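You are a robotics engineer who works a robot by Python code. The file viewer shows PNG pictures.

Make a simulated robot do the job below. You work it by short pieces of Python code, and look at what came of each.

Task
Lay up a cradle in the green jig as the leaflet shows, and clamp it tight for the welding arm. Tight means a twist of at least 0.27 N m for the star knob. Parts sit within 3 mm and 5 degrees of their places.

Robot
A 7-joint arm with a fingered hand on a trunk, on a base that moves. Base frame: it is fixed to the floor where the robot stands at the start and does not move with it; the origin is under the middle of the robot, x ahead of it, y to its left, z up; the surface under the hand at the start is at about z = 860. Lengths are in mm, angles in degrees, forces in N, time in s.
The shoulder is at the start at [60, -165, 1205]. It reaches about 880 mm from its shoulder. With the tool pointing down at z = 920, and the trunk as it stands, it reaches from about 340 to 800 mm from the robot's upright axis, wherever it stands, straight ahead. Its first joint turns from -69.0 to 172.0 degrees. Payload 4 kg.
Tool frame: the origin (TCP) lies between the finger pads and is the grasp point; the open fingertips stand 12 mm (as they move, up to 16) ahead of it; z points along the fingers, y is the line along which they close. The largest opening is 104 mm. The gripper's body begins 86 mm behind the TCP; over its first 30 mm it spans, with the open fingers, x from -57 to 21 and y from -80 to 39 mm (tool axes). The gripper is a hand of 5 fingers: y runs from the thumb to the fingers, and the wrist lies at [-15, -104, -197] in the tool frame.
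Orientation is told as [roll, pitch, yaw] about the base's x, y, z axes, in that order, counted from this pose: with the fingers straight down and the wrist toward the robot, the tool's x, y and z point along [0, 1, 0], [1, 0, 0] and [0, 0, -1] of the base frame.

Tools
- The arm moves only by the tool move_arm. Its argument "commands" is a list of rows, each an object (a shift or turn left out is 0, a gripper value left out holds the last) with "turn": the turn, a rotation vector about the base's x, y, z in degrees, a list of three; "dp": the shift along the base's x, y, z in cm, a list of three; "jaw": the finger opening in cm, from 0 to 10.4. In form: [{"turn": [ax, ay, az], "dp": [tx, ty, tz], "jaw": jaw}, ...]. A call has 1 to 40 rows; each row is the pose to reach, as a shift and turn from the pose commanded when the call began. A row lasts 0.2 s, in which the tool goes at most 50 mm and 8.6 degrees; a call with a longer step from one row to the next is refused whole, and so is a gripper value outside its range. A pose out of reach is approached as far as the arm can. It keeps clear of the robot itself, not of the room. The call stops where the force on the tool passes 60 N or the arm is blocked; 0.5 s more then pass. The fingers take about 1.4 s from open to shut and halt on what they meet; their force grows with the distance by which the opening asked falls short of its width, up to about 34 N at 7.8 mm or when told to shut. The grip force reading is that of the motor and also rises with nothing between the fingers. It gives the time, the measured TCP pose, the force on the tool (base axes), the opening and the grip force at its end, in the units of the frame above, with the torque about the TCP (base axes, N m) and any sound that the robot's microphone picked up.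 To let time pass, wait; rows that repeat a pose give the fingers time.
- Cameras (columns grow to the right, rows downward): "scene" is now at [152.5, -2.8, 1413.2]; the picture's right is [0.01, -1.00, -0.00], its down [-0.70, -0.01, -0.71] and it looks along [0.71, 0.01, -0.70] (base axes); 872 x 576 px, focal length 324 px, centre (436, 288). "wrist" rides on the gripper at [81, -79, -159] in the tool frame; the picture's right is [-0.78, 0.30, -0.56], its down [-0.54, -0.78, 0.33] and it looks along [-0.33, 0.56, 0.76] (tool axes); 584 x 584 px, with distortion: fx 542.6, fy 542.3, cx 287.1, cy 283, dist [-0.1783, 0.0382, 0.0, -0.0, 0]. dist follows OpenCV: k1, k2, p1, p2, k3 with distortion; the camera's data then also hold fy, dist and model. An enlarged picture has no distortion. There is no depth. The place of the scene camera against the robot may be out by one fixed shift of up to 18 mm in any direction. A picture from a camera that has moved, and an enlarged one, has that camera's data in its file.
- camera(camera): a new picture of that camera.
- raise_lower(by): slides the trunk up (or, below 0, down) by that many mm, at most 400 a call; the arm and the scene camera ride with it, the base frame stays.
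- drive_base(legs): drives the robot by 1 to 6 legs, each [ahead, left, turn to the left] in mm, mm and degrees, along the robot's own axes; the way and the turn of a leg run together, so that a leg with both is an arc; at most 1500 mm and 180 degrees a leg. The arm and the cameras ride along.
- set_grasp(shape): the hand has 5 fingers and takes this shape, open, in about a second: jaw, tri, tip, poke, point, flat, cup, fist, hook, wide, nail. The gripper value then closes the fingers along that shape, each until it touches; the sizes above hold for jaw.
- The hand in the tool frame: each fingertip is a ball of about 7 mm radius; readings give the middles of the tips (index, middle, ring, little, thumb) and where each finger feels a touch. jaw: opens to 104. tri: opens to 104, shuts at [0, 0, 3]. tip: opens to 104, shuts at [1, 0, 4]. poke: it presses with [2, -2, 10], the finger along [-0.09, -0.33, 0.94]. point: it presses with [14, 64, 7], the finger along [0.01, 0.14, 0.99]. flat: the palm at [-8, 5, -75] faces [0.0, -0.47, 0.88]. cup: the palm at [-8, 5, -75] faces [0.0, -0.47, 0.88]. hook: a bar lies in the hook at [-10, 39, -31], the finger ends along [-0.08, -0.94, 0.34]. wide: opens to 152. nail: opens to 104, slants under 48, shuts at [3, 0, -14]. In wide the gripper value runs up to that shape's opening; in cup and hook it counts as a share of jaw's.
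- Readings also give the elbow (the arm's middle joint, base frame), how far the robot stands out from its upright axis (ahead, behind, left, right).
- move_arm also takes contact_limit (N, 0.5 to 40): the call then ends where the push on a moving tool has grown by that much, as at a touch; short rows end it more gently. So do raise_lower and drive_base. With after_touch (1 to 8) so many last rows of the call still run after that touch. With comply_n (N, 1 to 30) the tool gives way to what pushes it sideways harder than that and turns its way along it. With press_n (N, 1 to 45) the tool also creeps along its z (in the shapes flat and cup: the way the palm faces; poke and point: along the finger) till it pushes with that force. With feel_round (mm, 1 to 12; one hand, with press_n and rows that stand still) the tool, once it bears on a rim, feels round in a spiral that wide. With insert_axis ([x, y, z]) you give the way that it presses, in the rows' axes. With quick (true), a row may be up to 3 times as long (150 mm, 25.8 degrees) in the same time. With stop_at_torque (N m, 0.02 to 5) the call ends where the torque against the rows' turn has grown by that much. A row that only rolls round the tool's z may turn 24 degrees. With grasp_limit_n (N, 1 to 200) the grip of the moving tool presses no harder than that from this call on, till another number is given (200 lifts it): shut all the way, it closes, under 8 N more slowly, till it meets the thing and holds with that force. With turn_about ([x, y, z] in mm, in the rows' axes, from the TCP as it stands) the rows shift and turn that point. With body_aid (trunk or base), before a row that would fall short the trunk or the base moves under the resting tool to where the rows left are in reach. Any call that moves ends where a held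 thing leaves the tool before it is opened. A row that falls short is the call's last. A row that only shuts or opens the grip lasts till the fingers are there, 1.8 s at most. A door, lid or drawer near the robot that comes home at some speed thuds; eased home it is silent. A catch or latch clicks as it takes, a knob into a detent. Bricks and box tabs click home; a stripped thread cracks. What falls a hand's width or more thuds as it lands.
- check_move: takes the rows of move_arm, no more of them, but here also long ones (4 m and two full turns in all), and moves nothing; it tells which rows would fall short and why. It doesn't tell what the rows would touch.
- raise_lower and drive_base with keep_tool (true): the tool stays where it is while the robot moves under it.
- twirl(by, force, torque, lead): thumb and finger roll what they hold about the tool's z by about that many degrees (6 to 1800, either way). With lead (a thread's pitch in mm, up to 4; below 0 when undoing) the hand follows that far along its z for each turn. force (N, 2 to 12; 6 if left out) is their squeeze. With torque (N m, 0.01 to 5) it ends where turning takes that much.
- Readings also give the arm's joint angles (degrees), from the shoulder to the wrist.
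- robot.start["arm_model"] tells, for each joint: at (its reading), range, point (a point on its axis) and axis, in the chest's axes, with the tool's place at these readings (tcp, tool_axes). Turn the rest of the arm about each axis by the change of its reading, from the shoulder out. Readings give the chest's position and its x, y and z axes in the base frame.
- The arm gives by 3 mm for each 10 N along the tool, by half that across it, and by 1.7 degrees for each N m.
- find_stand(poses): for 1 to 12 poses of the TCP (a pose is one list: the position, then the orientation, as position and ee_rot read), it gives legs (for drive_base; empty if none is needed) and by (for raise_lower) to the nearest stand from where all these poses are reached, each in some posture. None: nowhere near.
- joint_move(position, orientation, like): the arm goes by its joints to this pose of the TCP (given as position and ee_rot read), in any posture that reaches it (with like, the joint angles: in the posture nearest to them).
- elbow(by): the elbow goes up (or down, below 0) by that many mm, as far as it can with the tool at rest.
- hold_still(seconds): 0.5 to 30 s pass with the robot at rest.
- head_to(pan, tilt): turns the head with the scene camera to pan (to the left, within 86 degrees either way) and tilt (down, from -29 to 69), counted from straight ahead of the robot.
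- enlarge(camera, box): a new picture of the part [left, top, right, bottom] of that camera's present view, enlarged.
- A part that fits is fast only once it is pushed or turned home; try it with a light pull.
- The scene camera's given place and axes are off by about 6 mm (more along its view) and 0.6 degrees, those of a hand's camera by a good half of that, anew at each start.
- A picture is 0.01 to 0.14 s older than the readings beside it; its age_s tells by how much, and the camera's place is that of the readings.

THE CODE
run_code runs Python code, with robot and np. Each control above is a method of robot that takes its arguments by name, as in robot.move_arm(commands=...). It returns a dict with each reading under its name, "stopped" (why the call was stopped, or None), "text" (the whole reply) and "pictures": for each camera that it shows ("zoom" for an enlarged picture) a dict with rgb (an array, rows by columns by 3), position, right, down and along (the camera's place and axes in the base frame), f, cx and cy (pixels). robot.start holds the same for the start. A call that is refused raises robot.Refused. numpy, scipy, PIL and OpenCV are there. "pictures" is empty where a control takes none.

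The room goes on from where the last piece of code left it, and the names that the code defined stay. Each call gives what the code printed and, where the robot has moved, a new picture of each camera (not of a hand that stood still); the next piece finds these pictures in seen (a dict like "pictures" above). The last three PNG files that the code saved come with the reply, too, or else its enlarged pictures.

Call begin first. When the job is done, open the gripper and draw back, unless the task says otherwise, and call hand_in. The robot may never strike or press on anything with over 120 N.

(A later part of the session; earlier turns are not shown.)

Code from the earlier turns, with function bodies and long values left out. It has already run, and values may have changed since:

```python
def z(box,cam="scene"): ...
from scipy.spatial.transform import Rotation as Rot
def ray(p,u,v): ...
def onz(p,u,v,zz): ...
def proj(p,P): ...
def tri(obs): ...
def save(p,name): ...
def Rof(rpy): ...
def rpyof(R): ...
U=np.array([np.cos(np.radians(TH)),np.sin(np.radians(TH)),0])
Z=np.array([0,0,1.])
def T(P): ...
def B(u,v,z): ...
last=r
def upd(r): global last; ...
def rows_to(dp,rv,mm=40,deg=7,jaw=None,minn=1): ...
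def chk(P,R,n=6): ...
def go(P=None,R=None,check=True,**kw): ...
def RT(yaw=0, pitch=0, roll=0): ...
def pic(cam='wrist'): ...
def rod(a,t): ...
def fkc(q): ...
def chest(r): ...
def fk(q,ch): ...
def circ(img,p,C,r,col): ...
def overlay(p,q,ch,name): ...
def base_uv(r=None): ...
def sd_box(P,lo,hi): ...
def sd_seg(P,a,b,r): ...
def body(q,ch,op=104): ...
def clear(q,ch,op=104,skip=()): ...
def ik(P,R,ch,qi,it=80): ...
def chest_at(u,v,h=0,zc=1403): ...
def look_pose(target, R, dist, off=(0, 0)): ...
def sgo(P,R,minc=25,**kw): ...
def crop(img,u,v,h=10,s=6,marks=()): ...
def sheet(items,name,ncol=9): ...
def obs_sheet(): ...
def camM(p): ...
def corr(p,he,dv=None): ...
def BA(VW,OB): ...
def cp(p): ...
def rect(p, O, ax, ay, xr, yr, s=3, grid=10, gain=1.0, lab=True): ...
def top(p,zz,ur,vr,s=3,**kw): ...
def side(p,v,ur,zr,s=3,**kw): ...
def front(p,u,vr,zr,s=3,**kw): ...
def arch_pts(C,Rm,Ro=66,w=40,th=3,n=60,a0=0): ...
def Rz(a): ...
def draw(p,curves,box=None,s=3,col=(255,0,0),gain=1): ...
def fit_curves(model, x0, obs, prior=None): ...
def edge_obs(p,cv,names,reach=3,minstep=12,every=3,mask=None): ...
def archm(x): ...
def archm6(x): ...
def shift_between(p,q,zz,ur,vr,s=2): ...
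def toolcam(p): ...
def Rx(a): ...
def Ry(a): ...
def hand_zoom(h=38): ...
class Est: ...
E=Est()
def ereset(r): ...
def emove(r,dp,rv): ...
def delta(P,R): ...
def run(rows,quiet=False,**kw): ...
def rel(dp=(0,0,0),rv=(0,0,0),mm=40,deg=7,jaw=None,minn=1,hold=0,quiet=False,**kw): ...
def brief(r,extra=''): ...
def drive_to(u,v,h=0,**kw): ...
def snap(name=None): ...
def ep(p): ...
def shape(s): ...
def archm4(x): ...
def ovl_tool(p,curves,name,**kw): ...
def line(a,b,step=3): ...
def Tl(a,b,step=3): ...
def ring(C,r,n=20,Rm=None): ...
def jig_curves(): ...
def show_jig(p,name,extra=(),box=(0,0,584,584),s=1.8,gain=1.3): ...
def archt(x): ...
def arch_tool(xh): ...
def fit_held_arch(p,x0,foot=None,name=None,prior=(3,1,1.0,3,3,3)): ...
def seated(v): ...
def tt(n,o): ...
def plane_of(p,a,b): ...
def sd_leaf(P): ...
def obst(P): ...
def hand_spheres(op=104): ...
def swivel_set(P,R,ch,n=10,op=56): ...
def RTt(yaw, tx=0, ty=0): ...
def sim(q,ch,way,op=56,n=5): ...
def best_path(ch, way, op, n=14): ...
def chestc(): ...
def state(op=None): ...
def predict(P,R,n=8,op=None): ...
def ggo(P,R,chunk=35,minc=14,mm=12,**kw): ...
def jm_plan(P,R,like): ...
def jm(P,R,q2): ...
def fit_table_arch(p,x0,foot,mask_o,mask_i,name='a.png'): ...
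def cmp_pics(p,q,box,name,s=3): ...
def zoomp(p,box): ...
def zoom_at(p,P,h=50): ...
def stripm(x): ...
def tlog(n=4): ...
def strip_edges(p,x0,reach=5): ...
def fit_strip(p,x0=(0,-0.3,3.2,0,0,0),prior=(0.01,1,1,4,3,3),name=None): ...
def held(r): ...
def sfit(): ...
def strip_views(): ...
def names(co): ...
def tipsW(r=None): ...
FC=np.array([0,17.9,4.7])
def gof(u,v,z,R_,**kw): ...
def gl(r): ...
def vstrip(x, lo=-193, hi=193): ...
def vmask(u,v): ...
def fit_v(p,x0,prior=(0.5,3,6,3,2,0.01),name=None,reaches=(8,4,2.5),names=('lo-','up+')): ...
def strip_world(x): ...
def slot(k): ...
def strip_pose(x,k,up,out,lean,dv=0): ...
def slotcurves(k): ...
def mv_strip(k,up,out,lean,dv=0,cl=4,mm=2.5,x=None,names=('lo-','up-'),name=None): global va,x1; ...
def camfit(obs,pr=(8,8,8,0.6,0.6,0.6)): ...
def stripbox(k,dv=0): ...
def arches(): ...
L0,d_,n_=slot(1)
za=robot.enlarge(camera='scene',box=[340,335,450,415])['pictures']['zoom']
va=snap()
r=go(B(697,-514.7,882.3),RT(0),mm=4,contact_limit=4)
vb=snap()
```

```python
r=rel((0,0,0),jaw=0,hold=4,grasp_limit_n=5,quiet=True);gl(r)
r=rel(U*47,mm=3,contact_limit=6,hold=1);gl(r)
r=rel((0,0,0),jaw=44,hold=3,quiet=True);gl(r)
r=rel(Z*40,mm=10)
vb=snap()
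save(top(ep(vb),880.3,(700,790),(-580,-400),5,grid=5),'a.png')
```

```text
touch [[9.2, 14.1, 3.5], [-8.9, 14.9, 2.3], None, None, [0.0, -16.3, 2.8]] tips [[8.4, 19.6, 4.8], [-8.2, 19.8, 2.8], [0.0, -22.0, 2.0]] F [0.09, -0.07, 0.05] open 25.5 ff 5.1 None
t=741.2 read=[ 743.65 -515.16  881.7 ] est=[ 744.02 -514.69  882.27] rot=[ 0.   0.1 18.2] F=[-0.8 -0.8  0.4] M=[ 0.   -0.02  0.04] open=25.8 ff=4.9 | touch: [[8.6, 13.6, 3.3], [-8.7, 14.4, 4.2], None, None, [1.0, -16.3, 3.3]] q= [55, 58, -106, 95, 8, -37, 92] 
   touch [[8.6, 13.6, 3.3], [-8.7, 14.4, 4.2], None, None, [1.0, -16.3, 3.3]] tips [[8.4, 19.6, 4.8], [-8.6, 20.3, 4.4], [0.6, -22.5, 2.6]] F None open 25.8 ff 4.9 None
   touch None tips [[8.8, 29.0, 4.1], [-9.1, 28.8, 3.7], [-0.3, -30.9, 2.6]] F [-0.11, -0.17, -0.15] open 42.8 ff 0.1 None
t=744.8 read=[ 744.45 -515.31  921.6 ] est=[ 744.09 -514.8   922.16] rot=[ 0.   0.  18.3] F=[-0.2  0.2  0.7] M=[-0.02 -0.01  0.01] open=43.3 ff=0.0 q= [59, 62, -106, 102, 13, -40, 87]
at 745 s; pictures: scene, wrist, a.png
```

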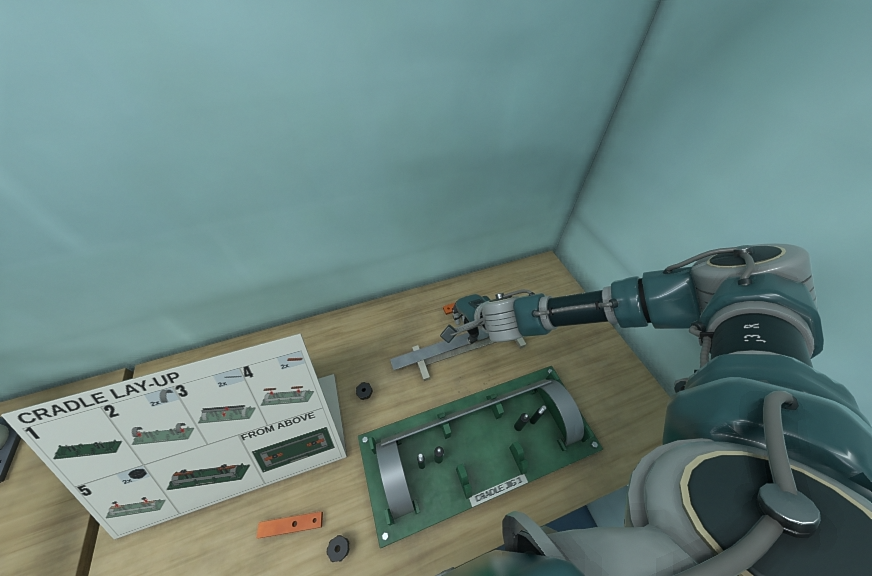

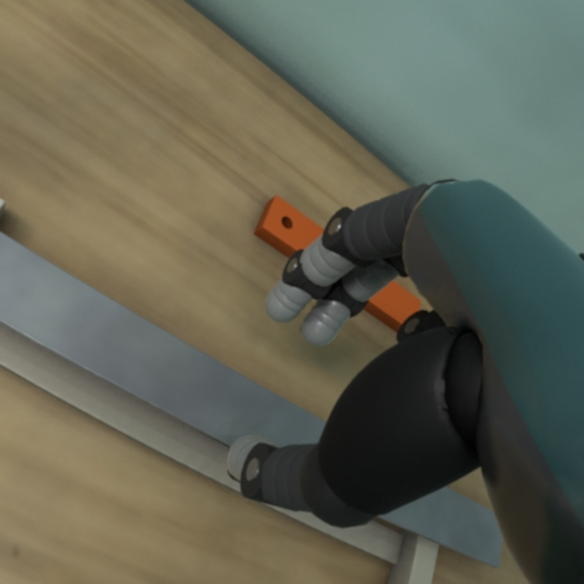

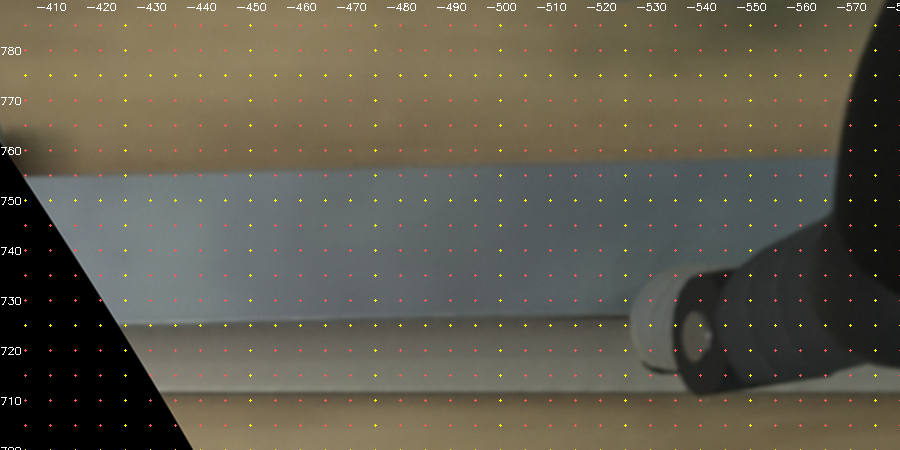

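```python
R35=RTt(1.5,-35);SV=-514.4
ggo(B(771,SV,925)-R35@FC,R35,chunk=60,mm=20,jaw=18)
r=rel((0,0,0),hold=2,quiet=True);gl(r)
r=gof(771,SV,880,R35,mm=8,contact_limit=4)
vb=snap();print(tipsW())
save(top(ep(vb),880.3,(715,790),(-570,-430),6,grid=5),'a.png')
r=gof(771,SV,870.5,R35,mm=2,contact_limit=4)
for k_ in range(8):
    r=rel((0,0,-0.6),mm=1,hold=3,quiet=True)
    print(T(E.P),T(r['position']),r['mean force'],r.get('touch'),r['fingertips'][:2])
    if r.get('touch'): break
print(tipsW())
```

```text
t=748.7 read=[ 757.54 -514.59  939.7 ] est=[ 758.83 -514.7   939.2 ] rot=[ 0.  35.3 19.7] F=[-0.3  0.2  0.1] M=[0.02 0.01 0.  ] open=16.7 ff=0.0 q= [77, 46, -116, 78, 86, -53, 34] 
   least clearance (75.0, 'table', 'f') elbow [ 558.93 -655.24 1351.  ]
   touch None tips [[9.0, 15.7, 4.6], [-9.4, 16.3, 3.8], [0.9, -16.7, 3.4]] F [-0.23, -0.07, -0.08] open 16.7 ff 0.1 None
t=751.5 read=[ 759.37 -514.77  894.1 ] est=[ 759.08 -514.72  894.11] rot=[-0.1 35.2 19.7] F=[-0.9 -0.4  0.4] M=[-0.02 -0.03 -0.02] open=16.7 ff=0.1 q= [71, 42, -115, 71, 86, -49, 32] 
[[ 769.06 -505.46  881.34]
 [ 770.49 -523.83  881.65]
 [ 785.68 -538.43  942.84]
 [ 789.05 -551.04  948.4 ]
 [ 743.44 -514.23  900.91]]
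t=753.4 read=[ 758.23 -514.71  885.9 ] est=[ 758.93 -514.71  884.78] rot=[-0.1 35.2 19.6] F=[ 0.2 -0.1  0.2] M=[ 0.01  0.02 -0.02] open=16.7 ff=0.1 q= [70, 42, -114, 69, 86, -48, 31] 
[ 758.93 -514.71  884.18] [ 759.78 -514.49  884.  ] [-0.14, -0.02, -0.38] None [[9.0, 15.7, 4.6], [-9.4, 16.3, 3.8]]
[ 758.93 -514.71  883.58] [ 759.05 -514.46  883.7 ] [-0.13, 0.02, 0.06] None [[9.0, 15.7, 4.6], [-9.4, 16.3, 3.8]]
[ 758.93 -514.71  882.98] [ 759.02 -514.23  883.7 ] [0.51, -0.44, -0.18] None [[9.0, 15.7, 4.6], [-9.4, 16.3, 3.8]]
[ 758.93 -514.71  882.38] [ 758.74 -514.14  881.4 ] [-0.13, -0.21, -0.02] None [[9.0, 15.7, 4.6], [-9.4, 16.3, 3.8]]
[ 758.93 -514.71  881.78] [ 758.74 -514.14  881.4 ] [-0.03, 0.21, 0.03] None [[9.0, 15.7, 4.6], [-9.4, 16.3, 3.8]]
[ 758.93 -514.71  881.18] [ 759.43 -514.58  880.1 ] [0.09, 0.12, 0.39] [None, [-9.4, 34.6, 1.1], None, None, None] [[9.0, 15.7, 4.6], [-9.4, 16.3, 3.8]]
[[ 768.91 -505.45  868.4 ]
 [ 770.34 -523.82  868.72]
 [ 785.52 -538.42  929.91]
 [ 788.89 -551.04  935.47]
 [ 743.29 -514.22  887.98]]
at 759 s; pictures: scene, wrist, a.png
```

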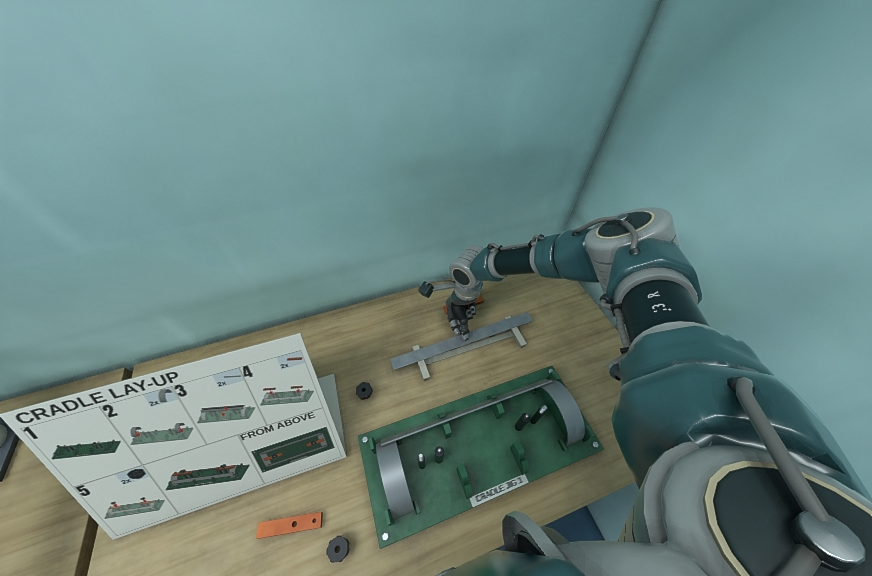

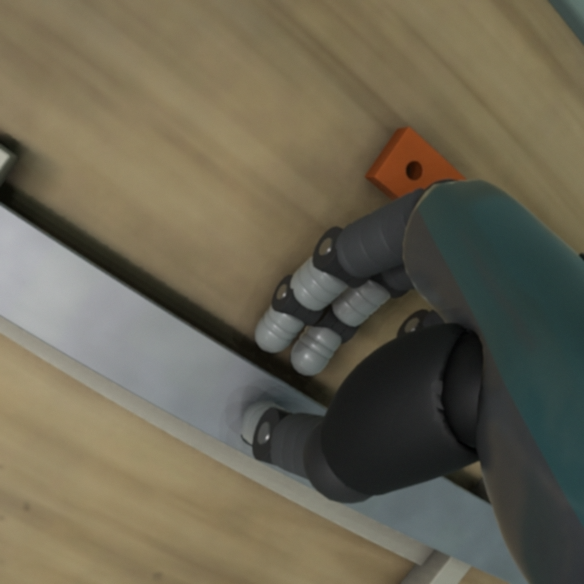

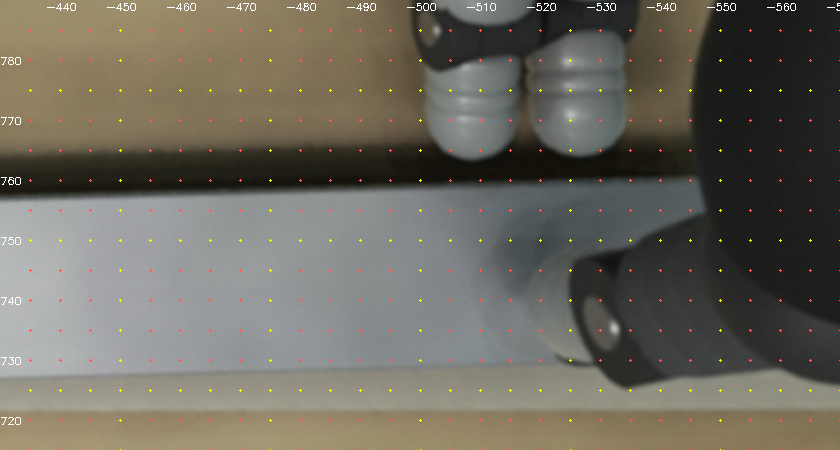

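```python
r=rel(Z*0.4,hold=1,quiet=True)
r=rel(U*-11,mm=2,hold=2,quiet=True);gl(r)
ve=snap()
r=rel(U*-6,mm=2,hold=2,quiet=True);gl(r)
vf=snap();print(tipsW())
save(np.vstack([top(ep(ve),880.3,(715,790),(-570,-430),6,grid=5),top(ep(vf),880.3,(715,790),(-570,-430),6,grid=5)]),'b.png')
```

```text
touch None tips [[9.0, 15.7, 4.6], [-8.8, 15.4, 4.4], [0.9, -16.7, 3.4]] F [-0.35, -0.36, 0.17] open 18.2 ff 0.1 None
   touch [[8.5, 14.7, -4.1], None, None, None, None] tips [[8.0, 17.1, 4.3], [-8.8, 15.4, 4.4], [0.9, -16.7, 3.4]] F [0.02, 0.32, -0.47] open 18.2 ff 0.0 None
[[ 753.42 -506.52  868.13]
 [ 752.4  -523.35  869.04]
 [ 768.71 -538.51  930.2 ]
 [ 772.08 -551.13  935.76]
 [ 726.46 -514.31  888.29]]
at 763 s; pictures: scene, wrist, b.png
```

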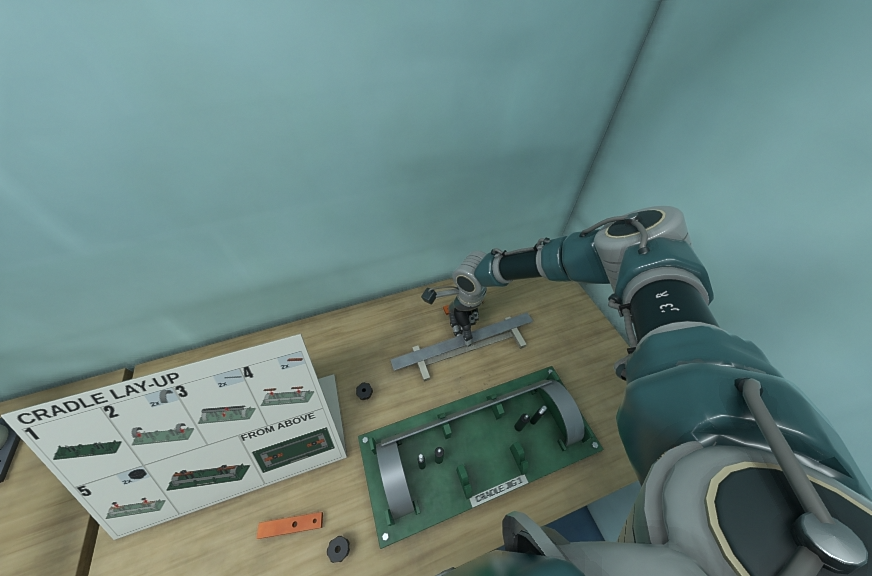

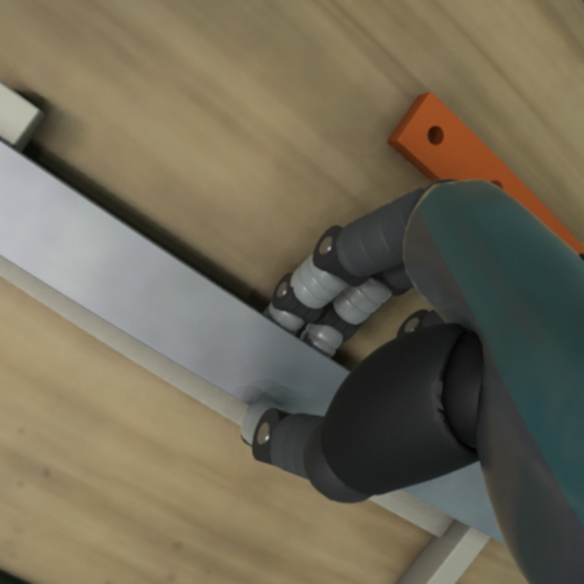

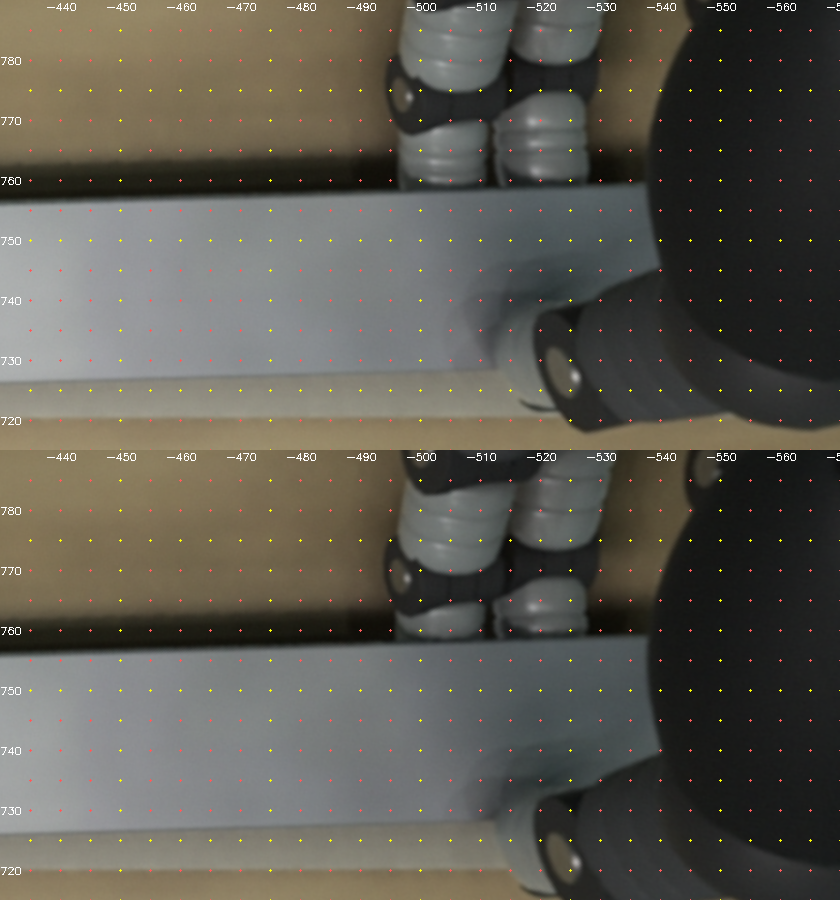

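```python
FC=np.array([0,16.3,4.4])
fcw=T(E.P+E.R@FC);print(fcw)
r=gof(fcw[0],fcw[1],fcw[2]+5.8,RTt(1.6,-47),mm=1,deg=2,hold=3,quiet=True);gl(r)
r=rel((0,0,0),jaw=0,hold=5,grasp_limit_n=5,quiet=True);gl(r)
for k_ in range(3):
    r=rel((0,0,3),mm=1,hold=2,quiet=True);gl(r)
    if r['stopped']: break
ve=snap()
xs=fit_v(ve,[6.0,21,8,0,0,0],reaches=(8,4,2.5),name='a.png')
```

```text
[ 752.91 -514.54  868.52]
   touch [[9.6, 11.9, 0.8], [-9.8, 10.4, 1.4], None, None, None] tips [[9.2, 15.7, 3.7], [-8.8, 15.4, 4.4], [0.9, -16.7, 3.4]] F [-0.15, 0.13, -1.65] open 16.7 ff 0.0 None
   touch [[8.8, 8.3, 1.0], [-9.2, 9.1, 0.9], None, None, [0.1, 2.8, 4.3]] tips [[9.3, 13.9, 3.3], [-9.6, 13.5, 4.2], [-0.5, -2.5, 0.4]] F [0.38, 0.18, -0.64] open 8.6 ff 5.5 None
   touch [[8.8, 8.7, 0.8], [-9.2, 9.0, 0.3], None, None, [0.6, 2.6, 3.3]] tips [[9.3, 13.9, 3.3], [-9.1, 13.4, 4.5], [0.7, -1.9, 2.1]] F [-0.21, -0.06, -1.52] open 7.0 ff 4.9 None
   touch [[8.8, 9.2, 1.8], [-9.2, 7.9, 2.1], None, None, [1.0, 4.3, 3.0]] tips [[9.3, 14.2, 3.4], [-9.1, 13.4, 4.5], [0.6, -2.6, 1.1]] F [-0.59, 0.05, -1.91] open 7.2 ff 5.0 None
   touch [[8.9, 8.3, 1.7], [-9.4, 7.8, 1.9], None, None, [1.2, 3.9, 3.0]] tips [[9.3, 14.2, 3.4], [-9.1, 13.4, 4.5], [0.6, -2.6, 1.1]] F [-0.17, -0.17, -1.87] open 7.3 ff 5.2 None
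fit [ 5.94 22.31 11.09 -0.15 -0.35 -0.  ] rms 0.19 85
at 773 s; pictures: scene, wrist, a.png
```

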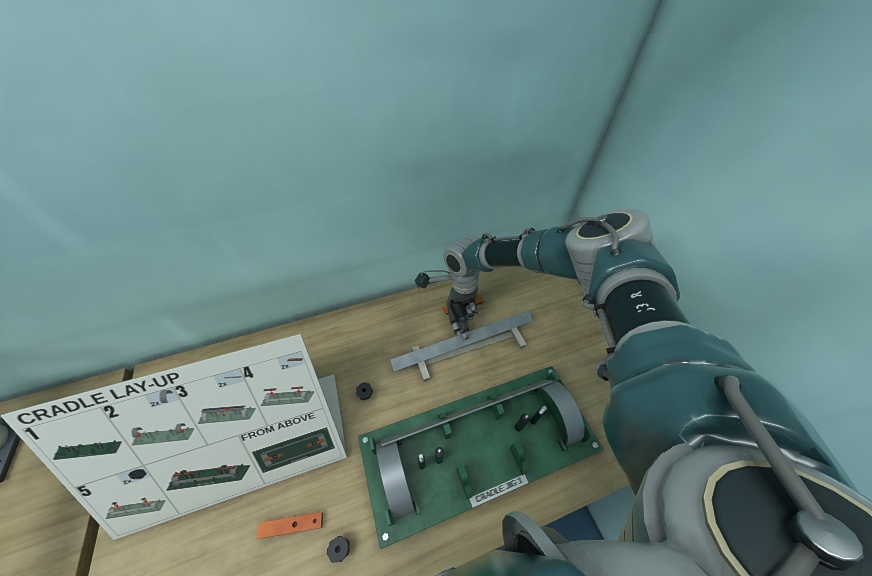

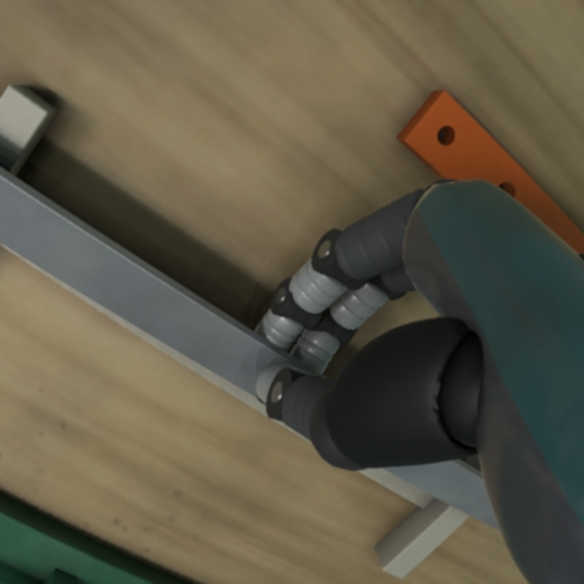

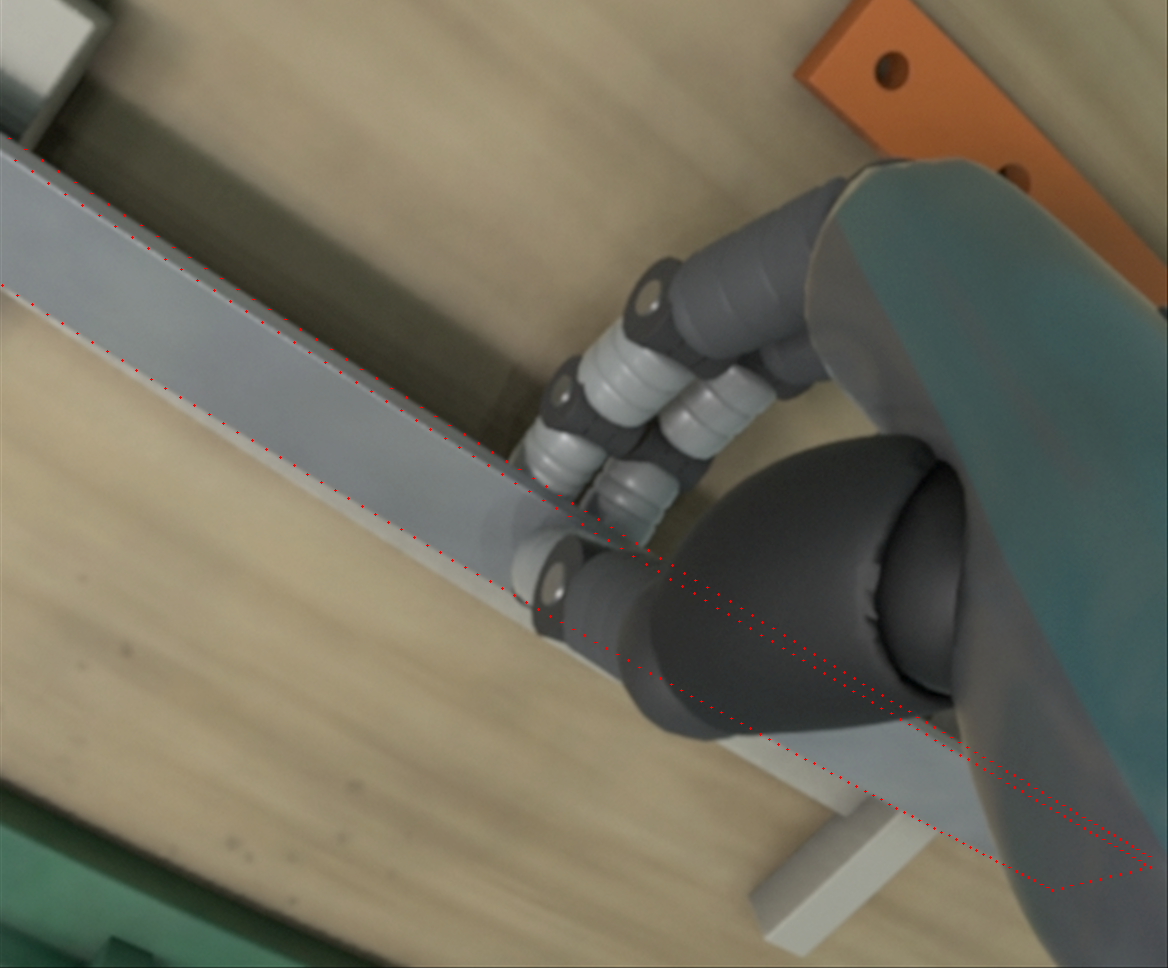

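```python
r=rel((0,0,0),jaw=0,hold=3,grasp_limit_n=10,quiet=True);gl(r)
r=rel((0,0,0),jaw=0,hold=3,grasp_limit_n=16,quiet=True);gl(r)
r=rel((0,0,9),mm=1.5,hold=2,quiet=True);gl(r)
ve=snap()
x1=fit_v(ve,[6.5,22,4,0,1,0],reaches=(8,4,2.5),name='a.png')
qq=np.array(last['joint angles'])
o=sim(qq,chestc(),[(B(745,-514,1015),RTt(1,-45)),(B(745,-480,1015),RTt(0,-27))],op=10)
print(o)
print(sim(np.array(o[-1][1],float),chest_at(110,-260,0,1417),[(B(595,-480,1015),RTt(0,-27)),(B(450,-450,1015),RTt(0,-27)),(B(452,-450,916),RTt(0,-27))],op=10))
```

```text
touch [[8.4, 8.0, 3.0], [-8.6, 7.9, 3.2], None, None, [1.1, 5.1, 1.5]] tips [[8.2, 12.9, 3.8], [-9.1, 13.4, 4.5], [0.8, -1.4, 0.8]] F [-0.11, 0.07, -1.85] open 5.8 ff 10.5 None
   touch [[8.2, 9.7, 2.9], [-9.3, 8.9, 3.3], None, None, [0.6, 4.8, 2.0]] tips [[9.2, 12.8, 3.3], [-8.3, 13.2, 3.0], [0.8, 0.3, 1.7]] F [-0.23, 0.06, -2.15] open 5.8 ff 16.3 None
   touch [[8.9, 9.1, 1.9], [-9.1, 8.0, 3.3], None, None, [0.9, 5.7, 1.9]] tips [[9.2, 12.8, 3.3], [-8.8, 11.6, 3.0], [0.8, 0.3, 1.7]] F [-0.19, 0.19, -3.19] open 5.5 ff 15.5 None
fit [ 6.49 22.07  6.68 -1.21  3.04 -0.  ] rms 0.2 88
[([(55.0, 'table', 'f'), (101.0, 'wall', 'wrist')], [83, 48, -112, 79, 94, -69, 30], [562, -665, 1377]), ([(118.0, 'wall', 'wrist'), (146.0, 'table', 'f')], [85, 54, -114, 99, 73, -56, 52], [536, -690, 1388])]
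[([(159.0, 'table', 'f'), (161.0, 'side', 'upper')], [84, 54, -114, 97, 74, -56, 51], [382, -685, 1390]), ([(125.0, 'side', 'upper'), (159.0, 'table', 'f')], [82, 65, -119, 126, 53, -61, 73], [325, -722, 1387]), ([(60.0, 'table', 'f'), (129.0, 'side', 'upper')], [70, 56, -121, 113, 43, -51, 79], [354, -696, 1341])]
at 777 s; pictures: scene, wrist, a.png
```

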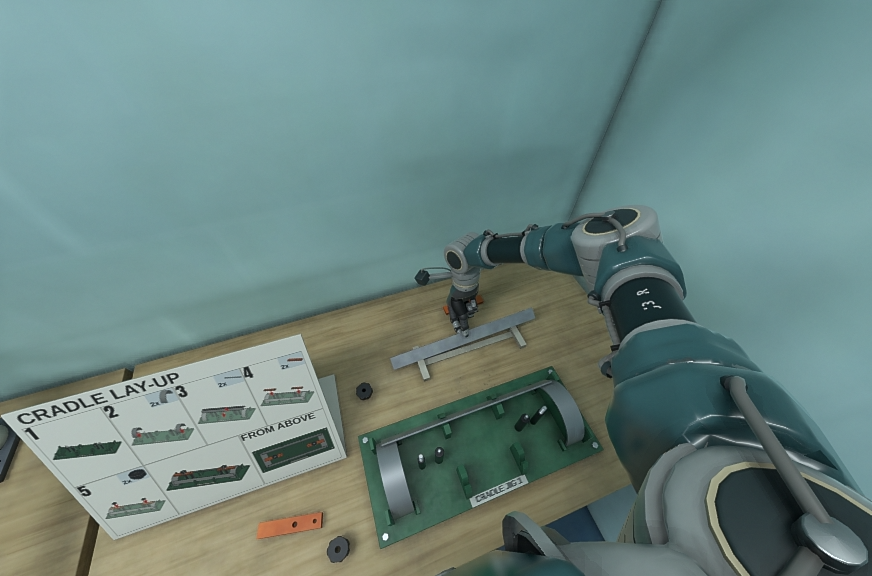

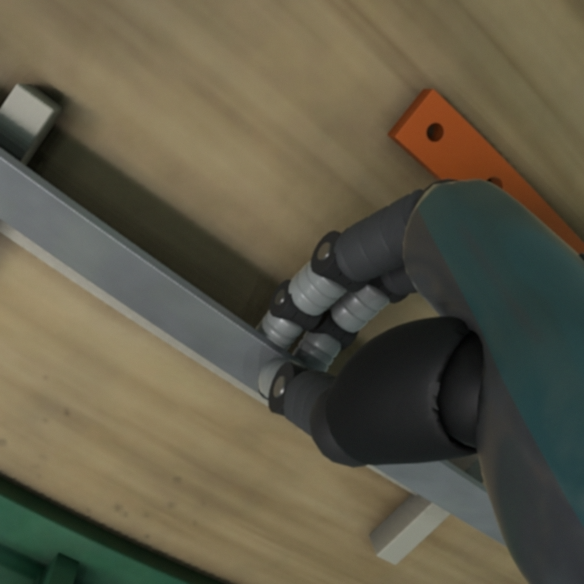

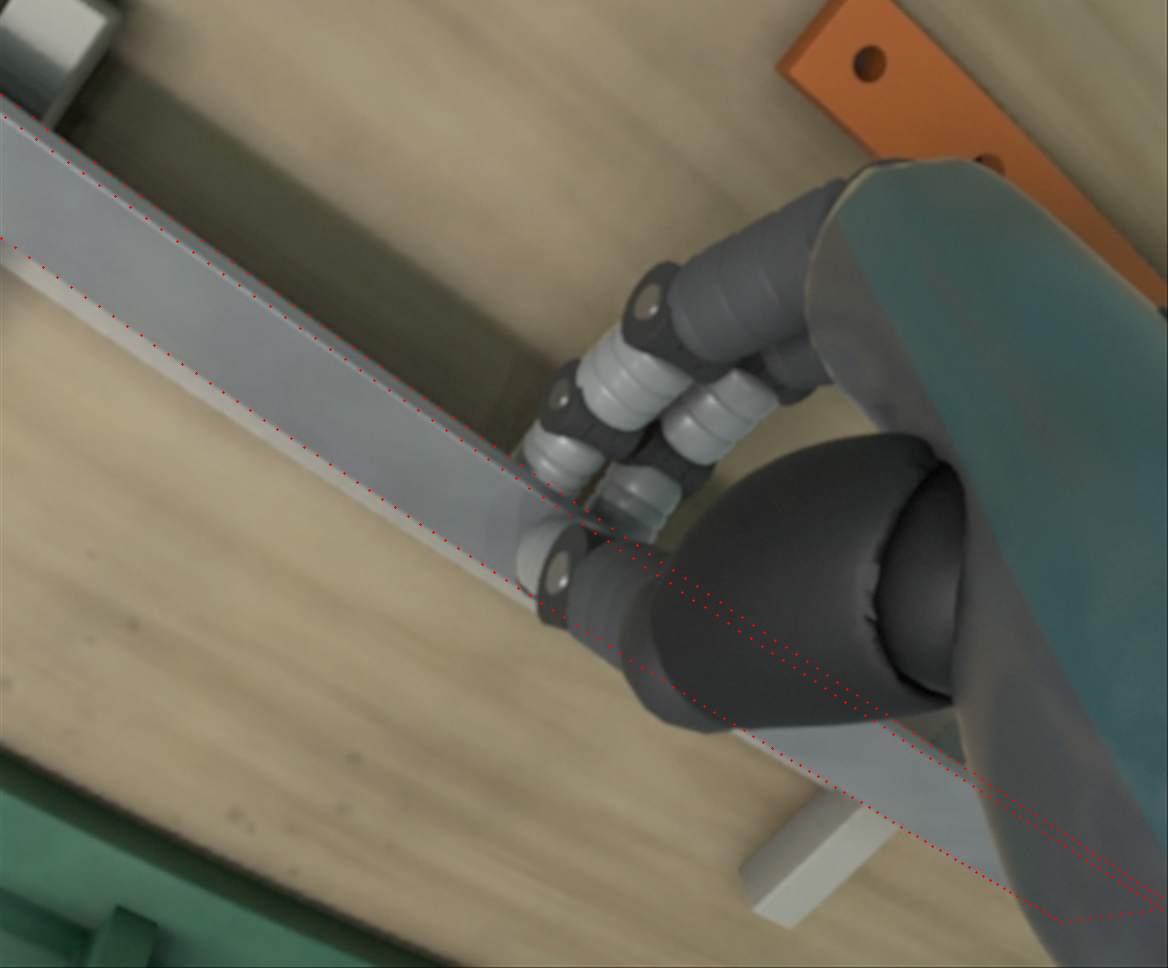

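```python
r=ggo(B(745,-514,960),RTt(1,-46),chunk=100,mm=7);gl(r)
ve=snap();x1=fit_v(ve,x1,reaches=(8,4,2.5))
assert held(last) and abs(x1[3])<6
r=ggo(B(745,-490,1025),RTt(0,-27),chunk=100,mm=9,deg=2.5);gl(r)
r=drive_to(110,-260,0);gl(r)
ve=snap();x1=fit_v(ve,x1,reaches=(8,4,2.5),name='a.png');strip_world(x1)
```

```text
t=778.5 read=[ 744.06 -514.24  960.3 ] est=[ 744.89 -514.03  960.03] rot=[-0.2 46.  19.1] F=[ 0.3  0.  -3. ] M=[0.03 0.   0.  ] open=4.6 ff=16.2 | touch: [[7.9, 9.0, 2.8], [-8.5, 8.1, 2.9], None, None, [-0.1, 4.3, 2.6]] q= [77, 43, -113, 72, 95, -65, 27] 
   least clearance (88.0, 'table', 'f') elbow [ 571.04 -642.18 1348.1 ]
   touch [[7.9, 9.0, 2.8], [-8.5, 8.1, 2.9], None, None, [-0.1, 4.3, 2.6]] tips [[7.8, 13.3, 3.3], [-9.6, 11.5, 3.9], [0.8, 0.3, 1.7]] F None open 4.6 ff 16.2 None
fit [ 6.56 19.44 12.63 -8.57  8.11 -0.  ] rms 0.49 81
Traceback (most recent call last):
  File "code149", line 3, in <module>
    assert held(last) and abs(x1[3])<6
           ^^^^^^^^^^^^^^^^^^^^^^^^^^^
AssertionError
at 779 s; pictures: scene, wrist
```

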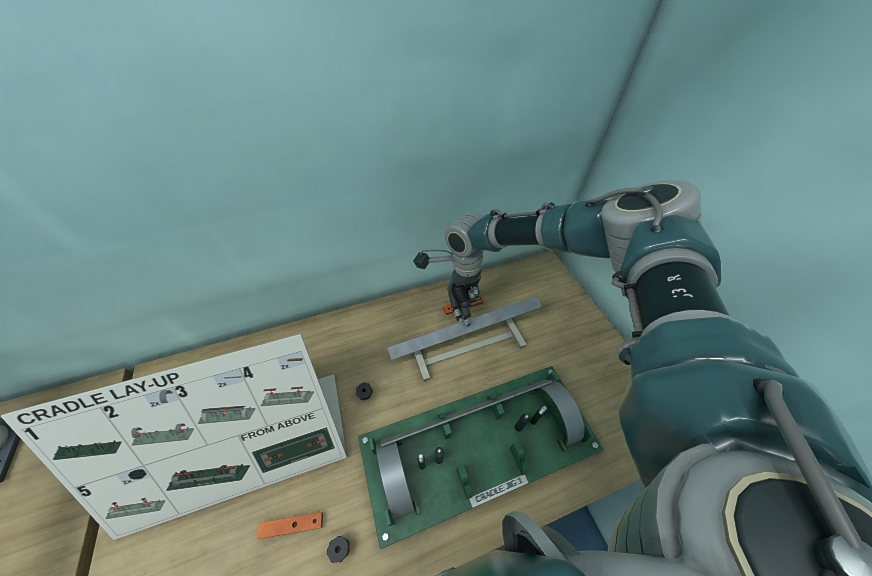

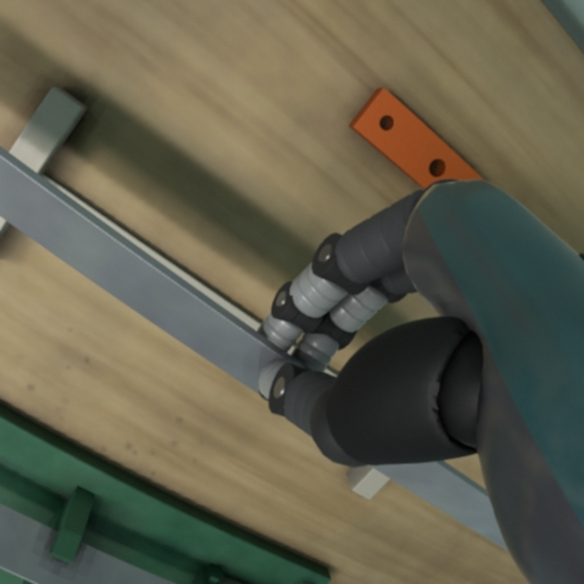

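```python
x1=fit_v(ve,[6.49,22.07,6.68,-1.21,3.04,0],reaches=(2.5,2),name='a.png');strip_world(x1)
```

```text
fit [ 6.47 22.68  5.96 -1.91  3.91  0.  ] rms 0.18 93
lower edge mid [ 729.59 -514.97  939.56]  axis x [ 0.    1.   -0.07]  lean -52.0  at +60 [ 729.72 -455.14  935.15]  at -60 [ 729.45 -574.81  943.97]
at 779 s; pictures: a.png
```

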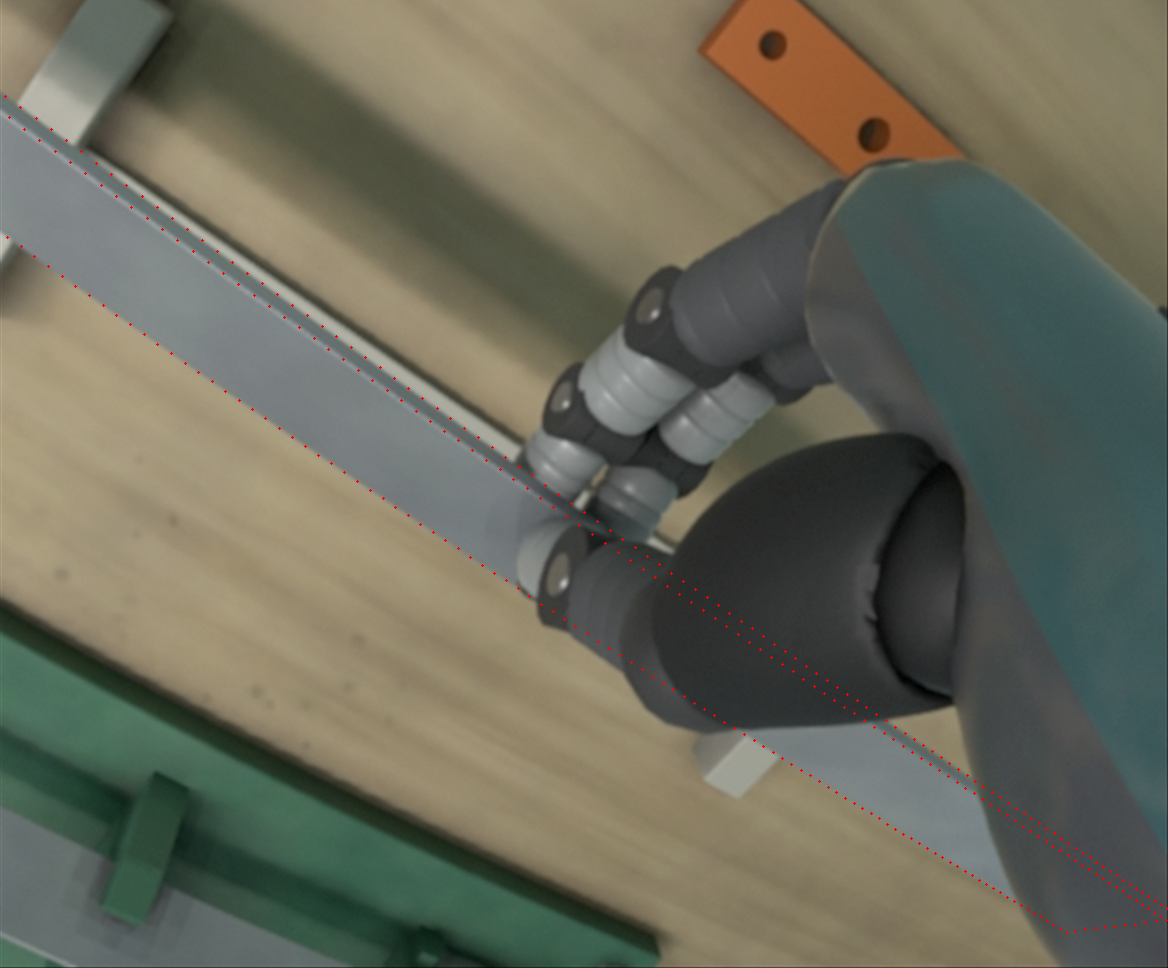

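```python
def Rm_(x): return Rot.from_rotvec([x[2],x[3],x[4]],degrees=True).as_matrix()
r=ggo(B(745,-490,1030),RTt(0,-33)@Rm_(x1).T,chunk=100,mm=9,deg=2.5);gl(r)
ve=snap();x1=fit_v(ve,x1,reaches=(4,2.5),name='b.png');strip_world(x1)
assert held(last)
r=drive_to(110,-260,0);gl(r)
ve=snap();x1=fit_v(ve,x1,reaches=(4,2.5),name='a.png');strip_world(x1)
```

```text
t=781.7 read=[ 744.7  -488.75 1030.5 ] est=[ 744.95 -489.8  1030.08] rot=[ 3.9 26.9 22.4] F=[-0.5 -0.3 -2.6] M=[-0.01  0.02  0.01] open=4.6 ff=16.2 | touch: [[8.3, 8.0, 2.4], [-8.3, 6.7, 2.5], None, None, [-0.5, 5.1, 2.1]] q= [86, 57, -114, 99, 78, -54, 44] 
   least clearance (131.0, 'table', 'f') elbow [ 519.35 -701.03 1395.5 ]
   touch [[8.3, 8.0, 2.4], [-8.3, 6.7, 2.5], None, None, [-0.5, 5.1, 2.1]] tips [[7.8, 13.3, 3.3], [-9.6, 11.5, 3.9], [0.9, -0.4, 0.8]] F None open 4.6 ff 16.2 None
fit [ 6.45 22.94  6.57 -1.77  3.64  0.  ] rms 0.14 94
lower edge mid [ 736.76 -489.23 1005.65]  axis x [-0.  1.  0.]  lean -33.6  at +60 [ 736.59 -429.24 1005.89]  at -60 [ 736.94 -549.23 1005.42]
t=784.3 read=[ 596.77 -488.91 1031.2 ] est=[ 596.77 -488.91 1031.2 ] rot=[ 4.  27.  22.7] F=[-0.3  0.8 -2.2] M=[ 0.    0.   -0.03] open=4.6 ff=15.5 | touch: [[7.9, 8.3, 3.4], [-8.6, 7.1, 3.4], None, None, [0.1, 5.2, 2.3]] q= [86, 57, -113, 99, 78, -54, 44] 
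base [ 109.77 -258.86    0.4 ] [564.0, 240.0, 240.0, 521.0]
   touch [[7.9, 8.3, 3.4], [-8.6, 7.1, 3.4], None, None, [0.1, 5.2, 2.3]] tips [[7.8, 13.3, 3.3], [-9.6, 11.5, 3.9], [0.0, -0.8, 1.0]] F None open 4.6 ff 15.5 None
fit [ 6.45 23.11  6.46 -2.23  3.16 -0.  ] rms 0.22 94
lower edge mid [ 588.48 -488.58 1006.61]  axis x [-0.02  1.    0.  ]  lean -33.6  at +60 [ 587.46 -428.58 1006.66]  at -60 [ 589.51 -548.57 1006.57]
at 785 s; pictures: scene, wrist, b.png, a.png
```

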